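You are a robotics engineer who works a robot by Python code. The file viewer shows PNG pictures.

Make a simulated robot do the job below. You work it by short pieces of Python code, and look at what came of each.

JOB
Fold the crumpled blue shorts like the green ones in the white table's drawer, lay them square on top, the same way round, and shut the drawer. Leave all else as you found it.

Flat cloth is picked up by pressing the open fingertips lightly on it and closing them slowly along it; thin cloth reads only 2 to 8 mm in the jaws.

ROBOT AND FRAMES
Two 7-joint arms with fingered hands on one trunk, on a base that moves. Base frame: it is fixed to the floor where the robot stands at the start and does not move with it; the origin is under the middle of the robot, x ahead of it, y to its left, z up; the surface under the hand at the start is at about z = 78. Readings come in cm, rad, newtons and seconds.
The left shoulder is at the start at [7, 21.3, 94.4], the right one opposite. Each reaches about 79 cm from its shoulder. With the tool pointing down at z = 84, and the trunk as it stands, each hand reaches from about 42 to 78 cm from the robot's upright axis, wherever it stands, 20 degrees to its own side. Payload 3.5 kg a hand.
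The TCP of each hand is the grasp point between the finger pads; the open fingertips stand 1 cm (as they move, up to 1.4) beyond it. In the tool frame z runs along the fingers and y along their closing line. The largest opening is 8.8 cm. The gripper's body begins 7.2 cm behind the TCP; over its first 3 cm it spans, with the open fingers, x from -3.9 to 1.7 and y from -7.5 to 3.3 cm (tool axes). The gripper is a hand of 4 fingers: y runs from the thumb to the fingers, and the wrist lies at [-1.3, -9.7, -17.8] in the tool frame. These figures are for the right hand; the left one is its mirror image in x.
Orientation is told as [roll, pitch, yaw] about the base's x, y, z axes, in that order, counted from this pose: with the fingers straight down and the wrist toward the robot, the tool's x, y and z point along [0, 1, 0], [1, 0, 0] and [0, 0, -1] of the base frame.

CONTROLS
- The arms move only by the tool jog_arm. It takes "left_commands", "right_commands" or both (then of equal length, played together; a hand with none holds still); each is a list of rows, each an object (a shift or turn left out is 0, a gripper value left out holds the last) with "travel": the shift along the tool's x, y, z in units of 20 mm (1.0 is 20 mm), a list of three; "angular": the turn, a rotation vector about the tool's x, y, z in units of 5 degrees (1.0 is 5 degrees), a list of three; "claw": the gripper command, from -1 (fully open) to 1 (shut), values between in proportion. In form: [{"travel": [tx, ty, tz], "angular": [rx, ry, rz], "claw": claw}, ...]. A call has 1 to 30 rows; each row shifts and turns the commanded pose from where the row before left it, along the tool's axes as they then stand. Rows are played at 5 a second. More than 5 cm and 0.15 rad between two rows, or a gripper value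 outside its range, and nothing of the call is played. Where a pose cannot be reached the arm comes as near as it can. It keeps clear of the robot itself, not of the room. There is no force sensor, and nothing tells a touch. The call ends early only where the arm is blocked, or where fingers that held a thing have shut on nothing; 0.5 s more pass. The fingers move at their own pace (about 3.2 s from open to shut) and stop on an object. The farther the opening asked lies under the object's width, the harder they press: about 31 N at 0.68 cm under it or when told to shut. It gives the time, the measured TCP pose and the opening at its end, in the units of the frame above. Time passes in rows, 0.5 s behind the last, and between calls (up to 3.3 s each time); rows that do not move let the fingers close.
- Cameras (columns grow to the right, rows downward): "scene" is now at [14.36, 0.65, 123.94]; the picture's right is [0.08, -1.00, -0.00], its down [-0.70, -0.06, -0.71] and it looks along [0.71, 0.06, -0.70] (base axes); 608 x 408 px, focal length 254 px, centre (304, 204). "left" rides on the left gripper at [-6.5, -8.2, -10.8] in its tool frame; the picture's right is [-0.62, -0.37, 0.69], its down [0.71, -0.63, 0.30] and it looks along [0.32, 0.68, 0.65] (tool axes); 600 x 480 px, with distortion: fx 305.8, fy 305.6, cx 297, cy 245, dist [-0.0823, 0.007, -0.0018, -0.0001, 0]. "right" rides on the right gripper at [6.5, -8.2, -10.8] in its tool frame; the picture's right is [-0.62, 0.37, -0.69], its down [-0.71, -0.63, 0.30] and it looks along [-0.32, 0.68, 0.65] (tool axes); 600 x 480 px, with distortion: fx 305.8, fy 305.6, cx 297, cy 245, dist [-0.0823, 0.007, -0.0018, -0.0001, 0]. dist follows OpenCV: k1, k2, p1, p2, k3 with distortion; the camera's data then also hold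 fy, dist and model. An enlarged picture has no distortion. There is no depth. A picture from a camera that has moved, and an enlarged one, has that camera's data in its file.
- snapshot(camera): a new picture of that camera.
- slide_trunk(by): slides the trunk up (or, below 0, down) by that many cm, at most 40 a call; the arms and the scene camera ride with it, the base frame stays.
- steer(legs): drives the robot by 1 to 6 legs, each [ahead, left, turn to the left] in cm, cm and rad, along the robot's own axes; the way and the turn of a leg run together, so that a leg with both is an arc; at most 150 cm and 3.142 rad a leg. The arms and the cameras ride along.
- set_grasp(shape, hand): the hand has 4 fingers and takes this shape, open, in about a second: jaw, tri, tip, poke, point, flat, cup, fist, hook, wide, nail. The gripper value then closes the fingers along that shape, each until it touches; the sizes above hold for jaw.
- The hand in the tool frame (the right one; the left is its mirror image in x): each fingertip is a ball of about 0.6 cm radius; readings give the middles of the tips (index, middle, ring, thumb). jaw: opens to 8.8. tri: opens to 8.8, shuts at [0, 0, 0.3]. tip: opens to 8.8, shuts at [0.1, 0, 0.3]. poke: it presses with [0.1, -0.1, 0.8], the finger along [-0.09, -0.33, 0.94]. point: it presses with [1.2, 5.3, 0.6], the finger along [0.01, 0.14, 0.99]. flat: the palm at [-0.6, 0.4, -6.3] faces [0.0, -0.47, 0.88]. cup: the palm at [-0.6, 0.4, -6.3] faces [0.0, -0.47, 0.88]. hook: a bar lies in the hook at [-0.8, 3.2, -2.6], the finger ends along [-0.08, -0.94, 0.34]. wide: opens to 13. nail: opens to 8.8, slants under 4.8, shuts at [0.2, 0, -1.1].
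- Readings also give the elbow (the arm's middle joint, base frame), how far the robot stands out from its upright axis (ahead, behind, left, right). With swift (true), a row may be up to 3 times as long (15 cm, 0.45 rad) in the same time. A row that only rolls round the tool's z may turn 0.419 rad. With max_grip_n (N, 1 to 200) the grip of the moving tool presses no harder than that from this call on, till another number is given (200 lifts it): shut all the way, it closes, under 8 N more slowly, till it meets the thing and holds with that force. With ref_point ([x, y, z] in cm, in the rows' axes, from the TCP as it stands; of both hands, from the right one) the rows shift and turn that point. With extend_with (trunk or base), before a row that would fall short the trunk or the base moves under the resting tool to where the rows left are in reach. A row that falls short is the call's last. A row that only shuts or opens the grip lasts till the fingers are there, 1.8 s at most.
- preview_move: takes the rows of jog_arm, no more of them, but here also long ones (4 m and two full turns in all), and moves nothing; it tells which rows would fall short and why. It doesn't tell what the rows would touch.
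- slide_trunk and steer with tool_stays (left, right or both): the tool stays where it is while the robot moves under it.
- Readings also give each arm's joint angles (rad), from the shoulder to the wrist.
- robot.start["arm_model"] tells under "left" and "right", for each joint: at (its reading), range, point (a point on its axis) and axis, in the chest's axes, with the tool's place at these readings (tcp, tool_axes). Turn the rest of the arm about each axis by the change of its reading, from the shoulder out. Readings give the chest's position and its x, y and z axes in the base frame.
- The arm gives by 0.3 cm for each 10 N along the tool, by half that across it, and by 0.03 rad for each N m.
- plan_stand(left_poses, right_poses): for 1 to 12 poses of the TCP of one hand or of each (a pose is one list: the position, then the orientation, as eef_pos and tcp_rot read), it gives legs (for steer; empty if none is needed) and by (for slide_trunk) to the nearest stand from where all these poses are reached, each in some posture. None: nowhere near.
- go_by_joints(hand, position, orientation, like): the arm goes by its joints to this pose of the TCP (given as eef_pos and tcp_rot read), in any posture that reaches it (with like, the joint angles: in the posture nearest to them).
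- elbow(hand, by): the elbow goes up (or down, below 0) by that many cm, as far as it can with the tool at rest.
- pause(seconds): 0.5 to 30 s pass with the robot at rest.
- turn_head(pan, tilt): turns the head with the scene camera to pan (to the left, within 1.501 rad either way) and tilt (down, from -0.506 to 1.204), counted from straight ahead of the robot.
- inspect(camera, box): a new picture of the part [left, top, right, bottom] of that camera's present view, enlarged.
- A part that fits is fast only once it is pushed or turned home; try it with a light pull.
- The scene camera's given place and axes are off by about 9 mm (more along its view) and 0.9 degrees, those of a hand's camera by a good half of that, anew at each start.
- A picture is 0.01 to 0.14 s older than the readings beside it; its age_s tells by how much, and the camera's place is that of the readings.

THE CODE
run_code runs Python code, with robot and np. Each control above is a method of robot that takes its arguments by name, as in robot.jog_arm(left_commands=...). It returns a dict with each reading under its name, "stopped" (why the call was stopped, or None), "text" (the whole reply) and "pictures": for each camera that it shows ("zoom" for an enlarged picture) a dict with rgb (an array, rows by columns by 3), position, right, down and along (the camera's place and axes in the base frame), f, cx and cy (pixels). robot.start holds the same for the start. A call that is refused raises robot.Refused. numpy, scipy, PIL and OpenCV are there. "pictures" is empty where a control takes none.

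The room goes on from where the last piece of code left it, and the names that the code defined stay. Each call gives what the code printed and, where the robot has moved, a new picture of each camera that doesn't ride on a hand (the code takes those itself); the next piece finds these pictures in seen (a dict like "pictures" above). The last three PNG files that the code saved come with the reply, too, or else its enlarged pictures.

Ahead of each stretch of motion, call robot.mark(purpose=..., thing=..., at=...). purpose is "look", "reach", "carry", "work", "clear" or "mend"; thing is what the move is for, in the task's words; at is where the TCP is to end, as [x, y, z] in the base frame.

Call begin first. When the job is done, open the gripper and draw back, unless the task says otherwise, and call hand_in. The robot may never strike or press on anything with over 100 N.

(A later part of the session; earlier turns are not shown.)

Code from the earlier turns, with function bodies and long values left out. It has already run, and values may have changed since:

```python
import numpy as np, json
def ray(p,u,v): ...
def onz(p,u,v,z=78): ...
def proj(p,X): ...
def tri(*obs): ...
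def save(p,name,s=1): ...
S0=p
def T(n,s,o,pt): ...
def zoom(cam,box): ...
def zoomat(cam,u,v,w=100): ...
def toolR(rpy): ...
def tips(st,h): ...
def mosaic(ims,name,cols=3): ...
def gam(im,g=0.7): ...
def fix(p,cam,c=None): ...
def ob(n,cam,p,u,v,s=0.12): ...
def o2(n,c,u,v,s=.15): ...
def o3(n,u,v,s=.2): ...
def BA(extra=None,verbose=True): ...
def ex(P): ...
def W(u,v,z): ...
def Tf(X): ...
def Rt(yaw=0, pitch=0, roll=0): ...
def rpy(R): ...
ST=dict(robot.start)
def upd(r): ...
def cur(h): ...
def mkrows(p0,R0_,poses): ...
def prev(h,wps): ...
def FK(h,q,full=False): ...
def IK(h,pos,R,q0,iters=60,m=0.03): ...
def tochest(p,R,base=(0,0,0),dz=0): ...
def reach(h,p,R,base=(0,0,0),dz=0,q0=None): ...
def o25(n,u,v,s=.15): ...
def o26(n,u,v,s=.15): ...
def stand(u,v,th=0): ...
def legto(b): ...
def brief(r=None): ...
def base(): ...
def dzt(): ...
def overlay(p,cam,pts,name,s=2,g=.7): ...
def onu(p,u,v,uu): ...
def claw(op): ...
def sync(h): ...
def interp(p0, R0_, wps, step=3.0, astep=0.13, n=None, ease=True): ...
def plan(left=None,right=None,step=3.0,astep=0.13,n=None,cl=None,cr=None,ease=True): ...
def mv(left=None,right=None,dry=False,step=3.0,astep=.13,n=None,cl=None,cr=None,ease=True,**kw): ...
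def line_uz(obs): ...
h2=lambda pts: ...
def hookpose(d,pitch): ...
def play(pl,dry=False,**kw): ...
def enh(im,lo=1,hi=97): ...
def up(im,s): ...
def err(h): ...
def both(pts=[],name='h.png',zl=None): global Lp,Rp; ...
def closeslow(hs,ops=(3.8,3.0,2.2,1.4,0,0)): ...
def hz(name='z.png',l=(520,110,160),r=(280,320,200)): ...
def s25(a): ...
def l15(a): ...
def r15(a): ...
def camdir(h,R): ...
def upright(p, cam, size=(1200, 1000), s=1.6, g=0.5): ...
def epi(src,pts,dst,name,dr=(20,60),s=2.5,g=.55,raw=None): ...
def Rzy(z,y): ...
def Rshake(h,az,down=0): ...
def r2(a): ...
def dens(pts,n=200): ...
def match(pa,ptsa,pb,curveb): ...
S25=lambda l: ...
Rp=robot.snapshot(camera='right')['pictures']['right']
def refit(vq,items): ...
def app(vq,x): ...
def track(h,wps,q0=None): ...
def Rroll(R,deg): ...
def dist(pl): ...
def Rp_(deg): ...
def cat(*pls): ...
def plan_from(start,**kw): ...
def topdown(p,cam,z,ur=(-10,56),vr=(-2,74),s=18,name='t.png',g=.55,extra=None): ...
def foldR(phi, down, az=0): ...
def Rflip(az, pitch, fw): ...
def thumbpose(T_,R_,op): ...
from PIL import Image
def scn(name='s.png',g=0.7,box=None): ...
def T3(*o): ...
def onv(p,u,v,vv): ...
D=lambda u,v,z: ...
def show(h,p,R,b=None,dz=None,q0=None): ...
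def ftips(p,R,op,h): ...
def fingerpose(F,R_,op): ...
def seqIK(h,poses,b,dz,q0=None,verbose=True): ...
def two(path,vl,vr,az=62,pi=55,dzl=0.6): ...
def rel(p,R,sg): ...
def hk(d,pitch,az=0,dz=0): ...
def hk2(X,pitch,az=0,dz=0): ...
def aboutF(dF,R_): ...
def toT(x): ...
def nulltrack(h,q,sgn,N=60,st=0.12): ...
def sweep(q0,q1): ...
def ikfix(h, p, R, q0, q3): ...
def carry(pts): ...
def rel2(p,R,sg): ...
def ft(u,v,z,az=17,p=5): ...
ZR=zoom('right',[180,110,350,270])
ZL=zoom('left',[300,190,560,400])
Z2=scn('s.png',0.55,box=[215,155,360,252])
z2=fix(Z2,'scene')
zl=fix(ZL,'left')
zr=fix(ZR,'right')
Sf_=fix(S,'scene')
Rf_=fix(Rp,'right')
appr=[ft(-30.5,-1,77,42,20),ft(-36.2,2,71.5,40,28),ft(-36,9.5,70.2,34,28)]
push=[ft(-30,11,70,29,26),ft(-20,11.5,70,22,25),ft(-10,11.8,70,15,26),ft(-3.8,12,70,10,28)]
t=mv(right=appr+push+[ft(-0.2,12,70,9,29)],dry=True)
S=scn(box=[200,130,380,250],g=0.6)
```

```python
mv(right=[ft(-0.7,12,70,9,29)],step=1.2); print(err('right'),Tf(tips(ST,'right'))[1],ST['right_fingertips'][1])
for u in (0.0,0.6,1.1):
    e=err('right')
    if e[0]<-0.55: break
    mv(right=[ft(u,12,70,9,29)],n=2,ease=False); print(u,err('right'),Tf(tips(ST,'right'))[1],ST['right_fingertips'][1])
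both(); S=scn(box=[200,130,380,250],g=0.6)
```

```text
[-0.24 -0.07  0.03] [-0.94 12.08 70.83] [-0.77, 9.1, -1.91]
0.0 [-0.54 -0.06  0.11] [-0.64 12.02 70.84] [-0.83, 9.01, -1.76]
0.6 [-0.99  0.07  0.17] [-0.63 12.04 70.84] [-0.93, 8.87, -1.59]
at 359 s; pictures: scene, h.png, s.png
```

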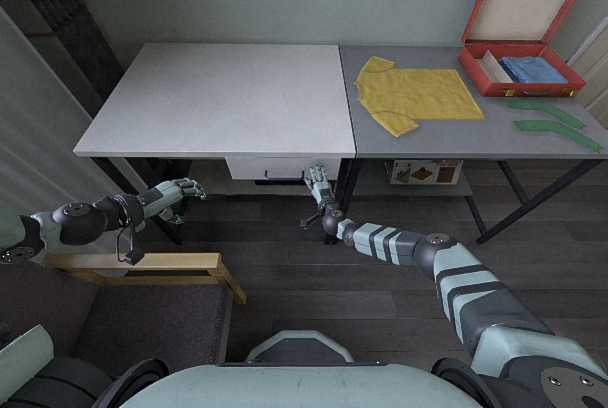

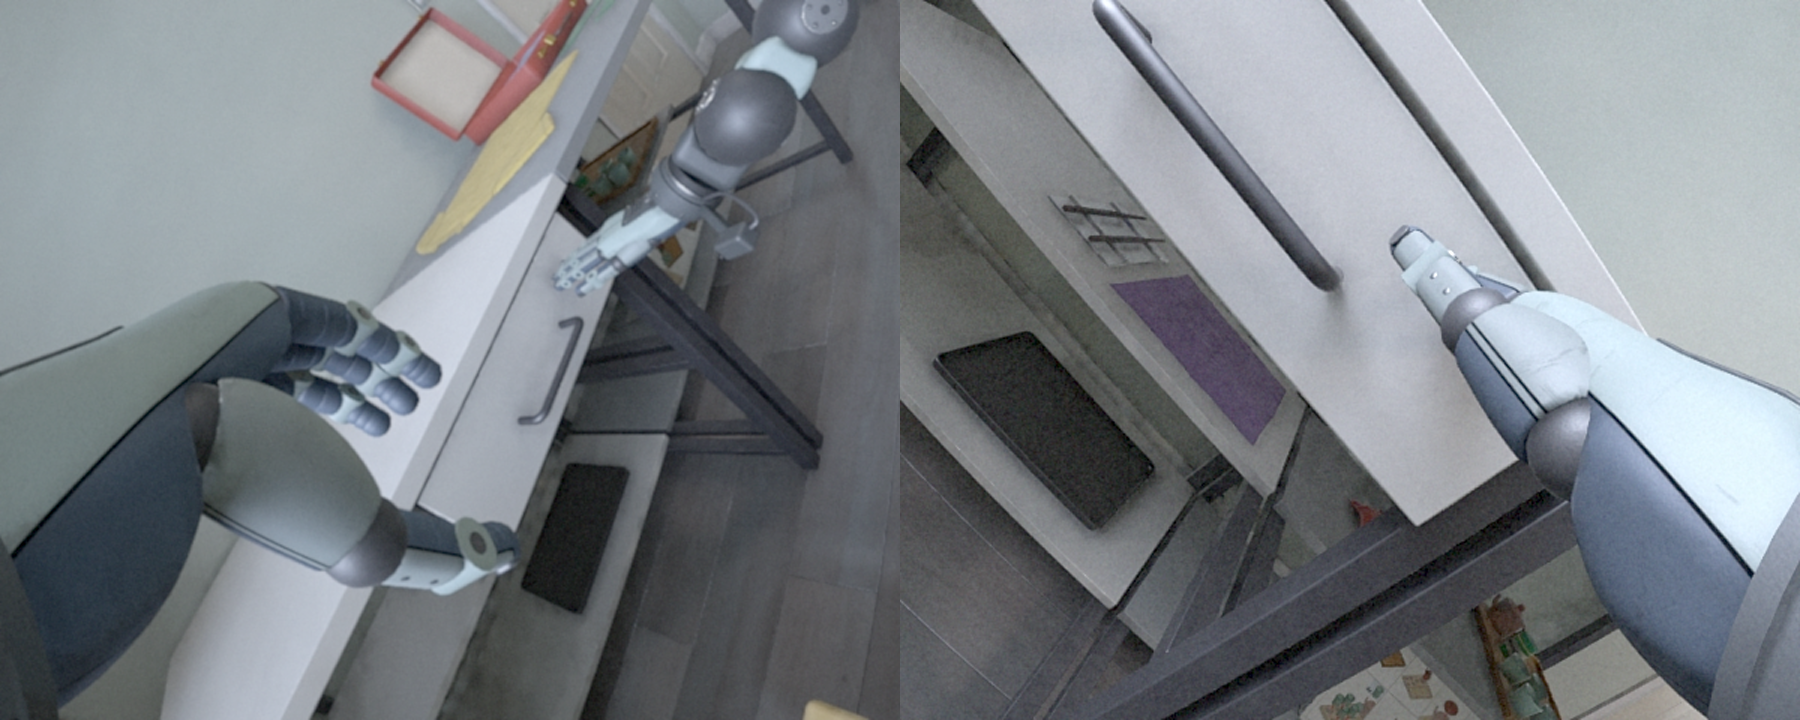

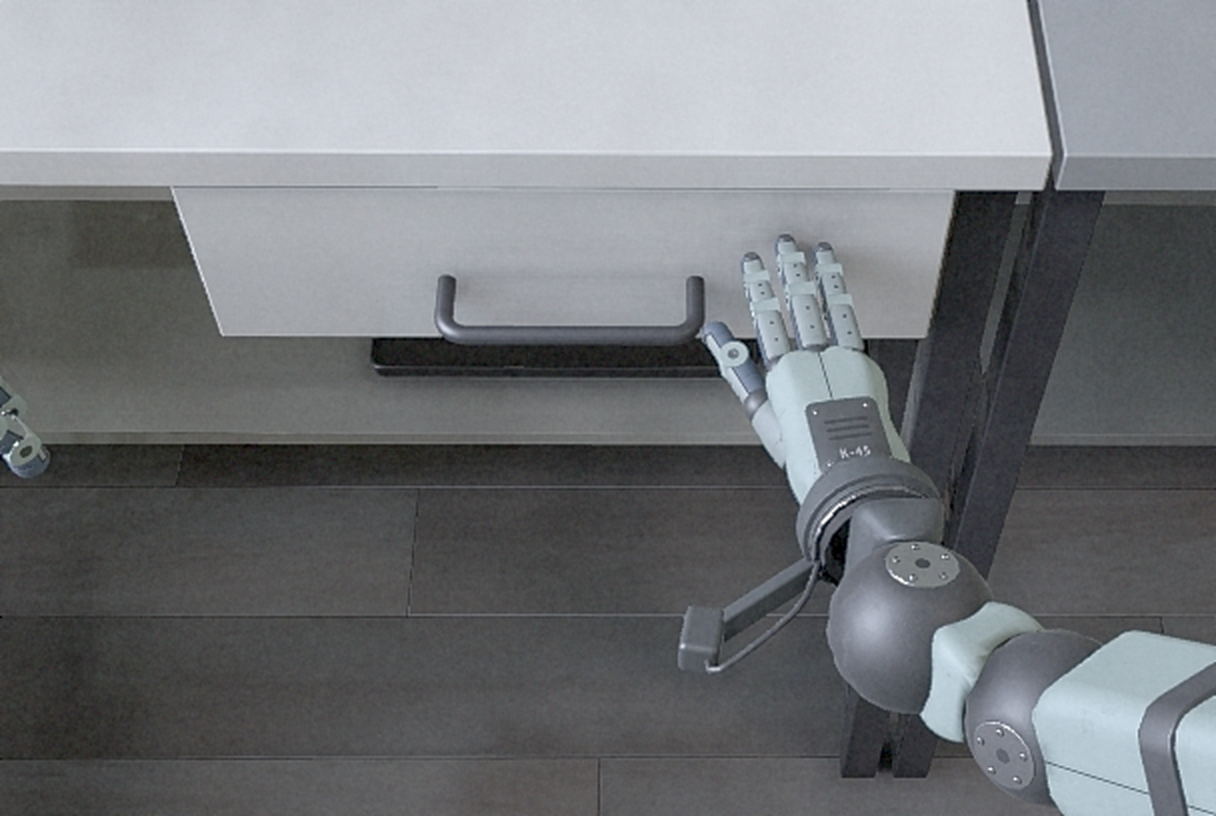

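```python
way=[ft(-4,11.5,70.5,10,28),ft(-12,7,76,18,26),ft(-19,0,86,28,22)]
print(mv(right=way,dry=True))
robot.mark(purpose='clear',thing="white table's drawer",at=list(map(float,way[-1][0])))
mv(right=way,step=3.0,cr=-1.0); brief()
both(); S=scn(box=[200,130,380,250],g=0.6)
Image.fromarray(gam(S0['rgb'],0.7)).resize((1216,816),Image.LANCZOS).save('a.png')
```

```text
every row is in reach
left [-27.    42.02  87.99] rot [  0.2 -23.8 -42. ] open 5.38 q [ 2.4   0.58 -0.5   2.21 -1.03  0.07 -1.5 ]
right [-26.07  -2.84  81.57] rot [ -0.4 -22.   27.9] open 0.0 q [ 1.38  1.38  1.16  2.29 -0.04  0.48 -1.79]
base [-70.81  17.64] -0.0 chest z 110.01 t 362.7 stopped None
at 363 s; pictures: scene, h.png, s.png, a.png
```

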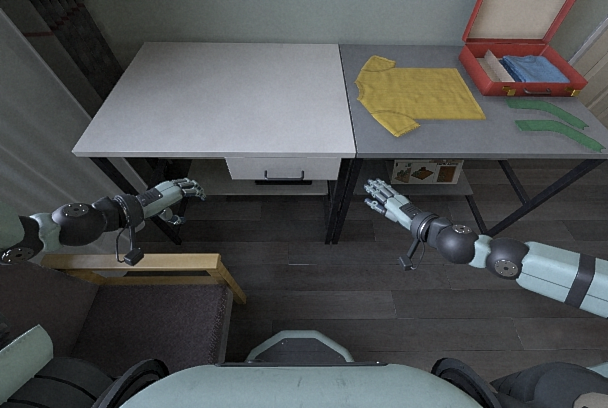

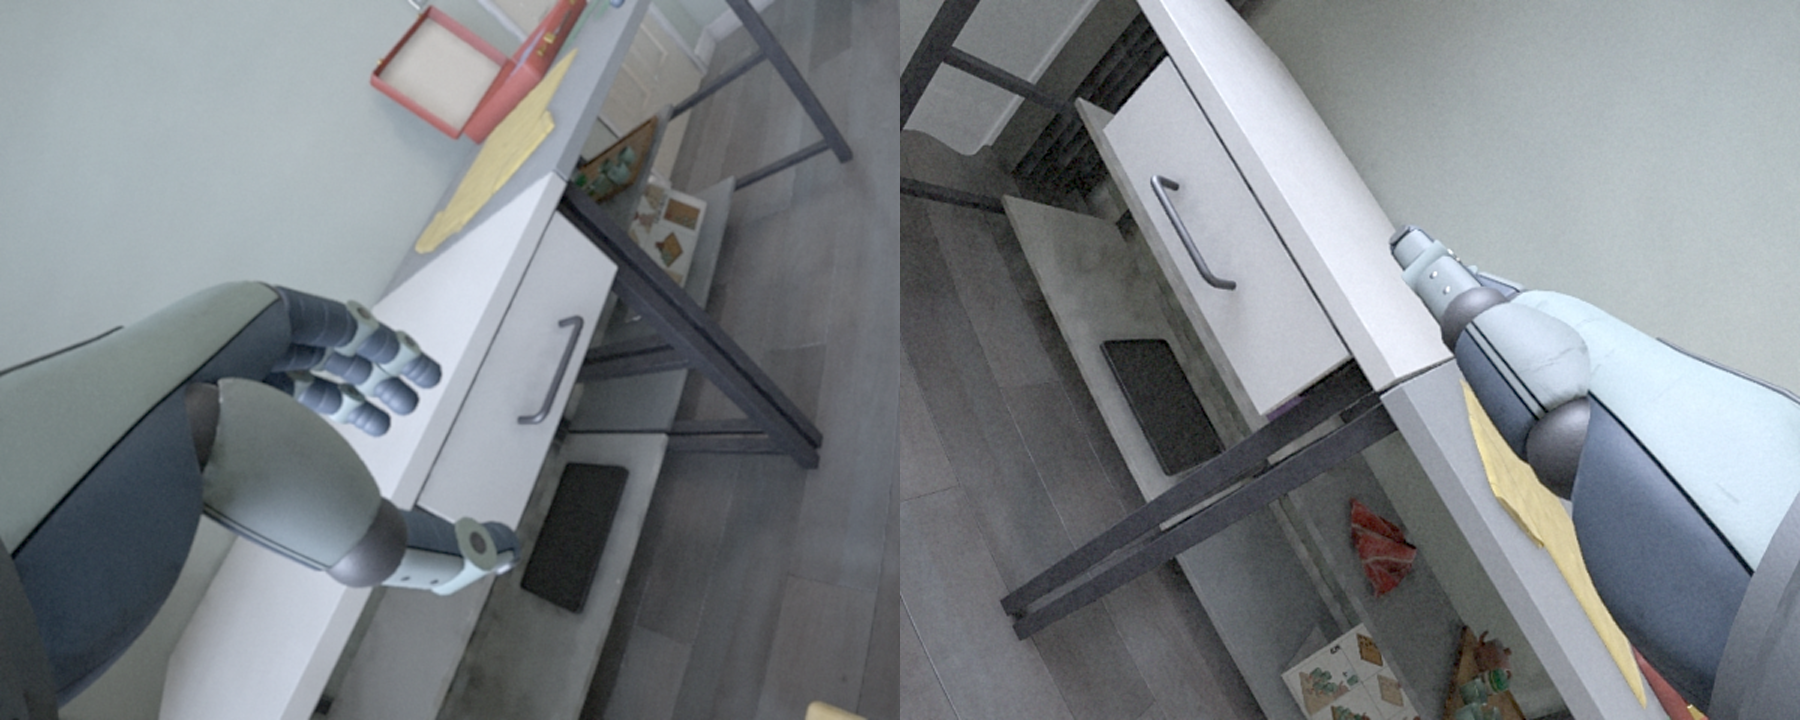

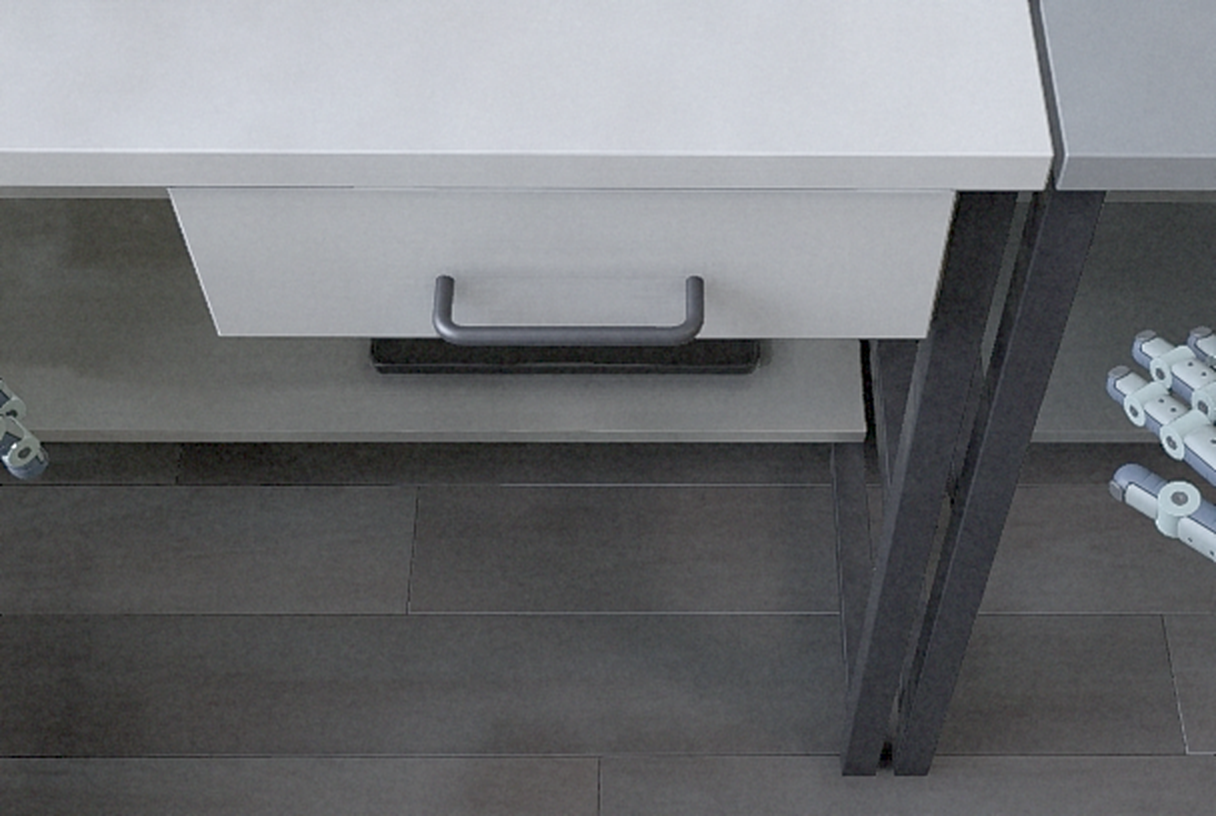

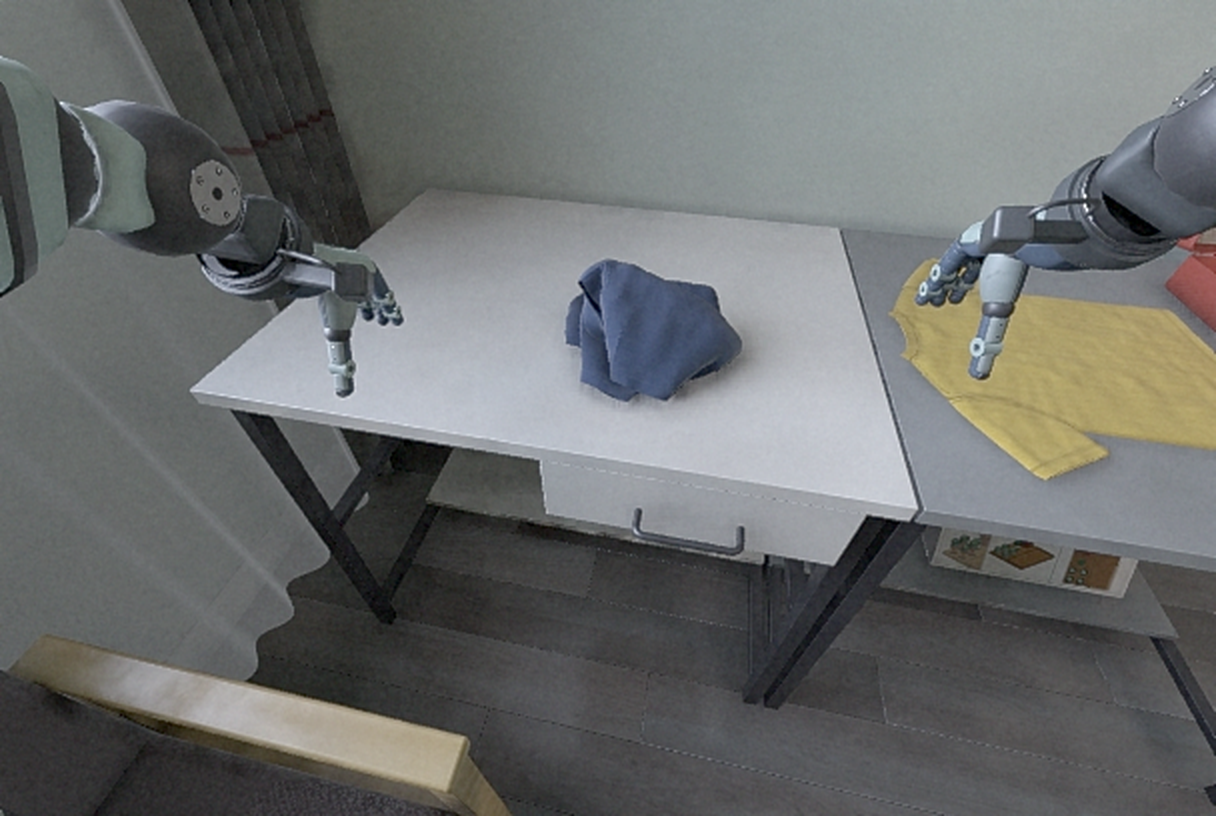

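```python
r=upd(robot.set_grasp(shape='jaw',hand='right')); sync('right'); brief()
S=scn(g=0.7)
```

```text
left [-27.    42.03  88.  ] rot [  0.2 -23.8 -42. ] open 5.38 q [ 2.4   0.58 -0.5   2.21 -1.03  0.07 -1.5 ]
right [-26.08  -2.84  81.56] rot [ -0.4 -22.   27.9] open 8.36 q [ 1.38  1.38  1.16  2.29 -0.04  0.48 -1.79]
base [-70.81  17.64] -0.0 chest z 110.01 t 363.6 stopped None
at 364 s; pictures: scene, s.png
```

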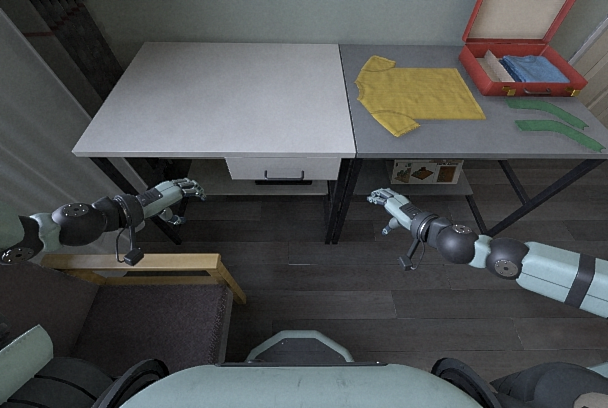

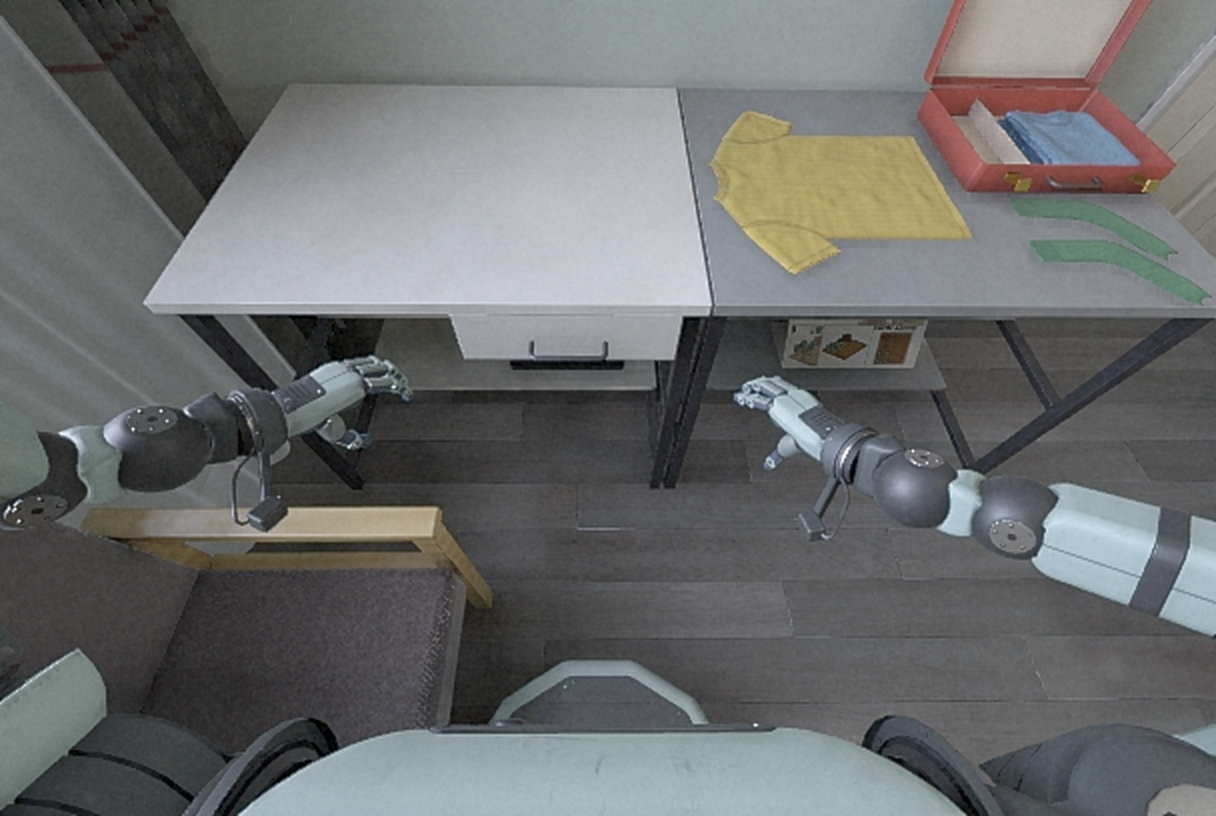

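Request:
hand_in()

```text
Handed in.
```

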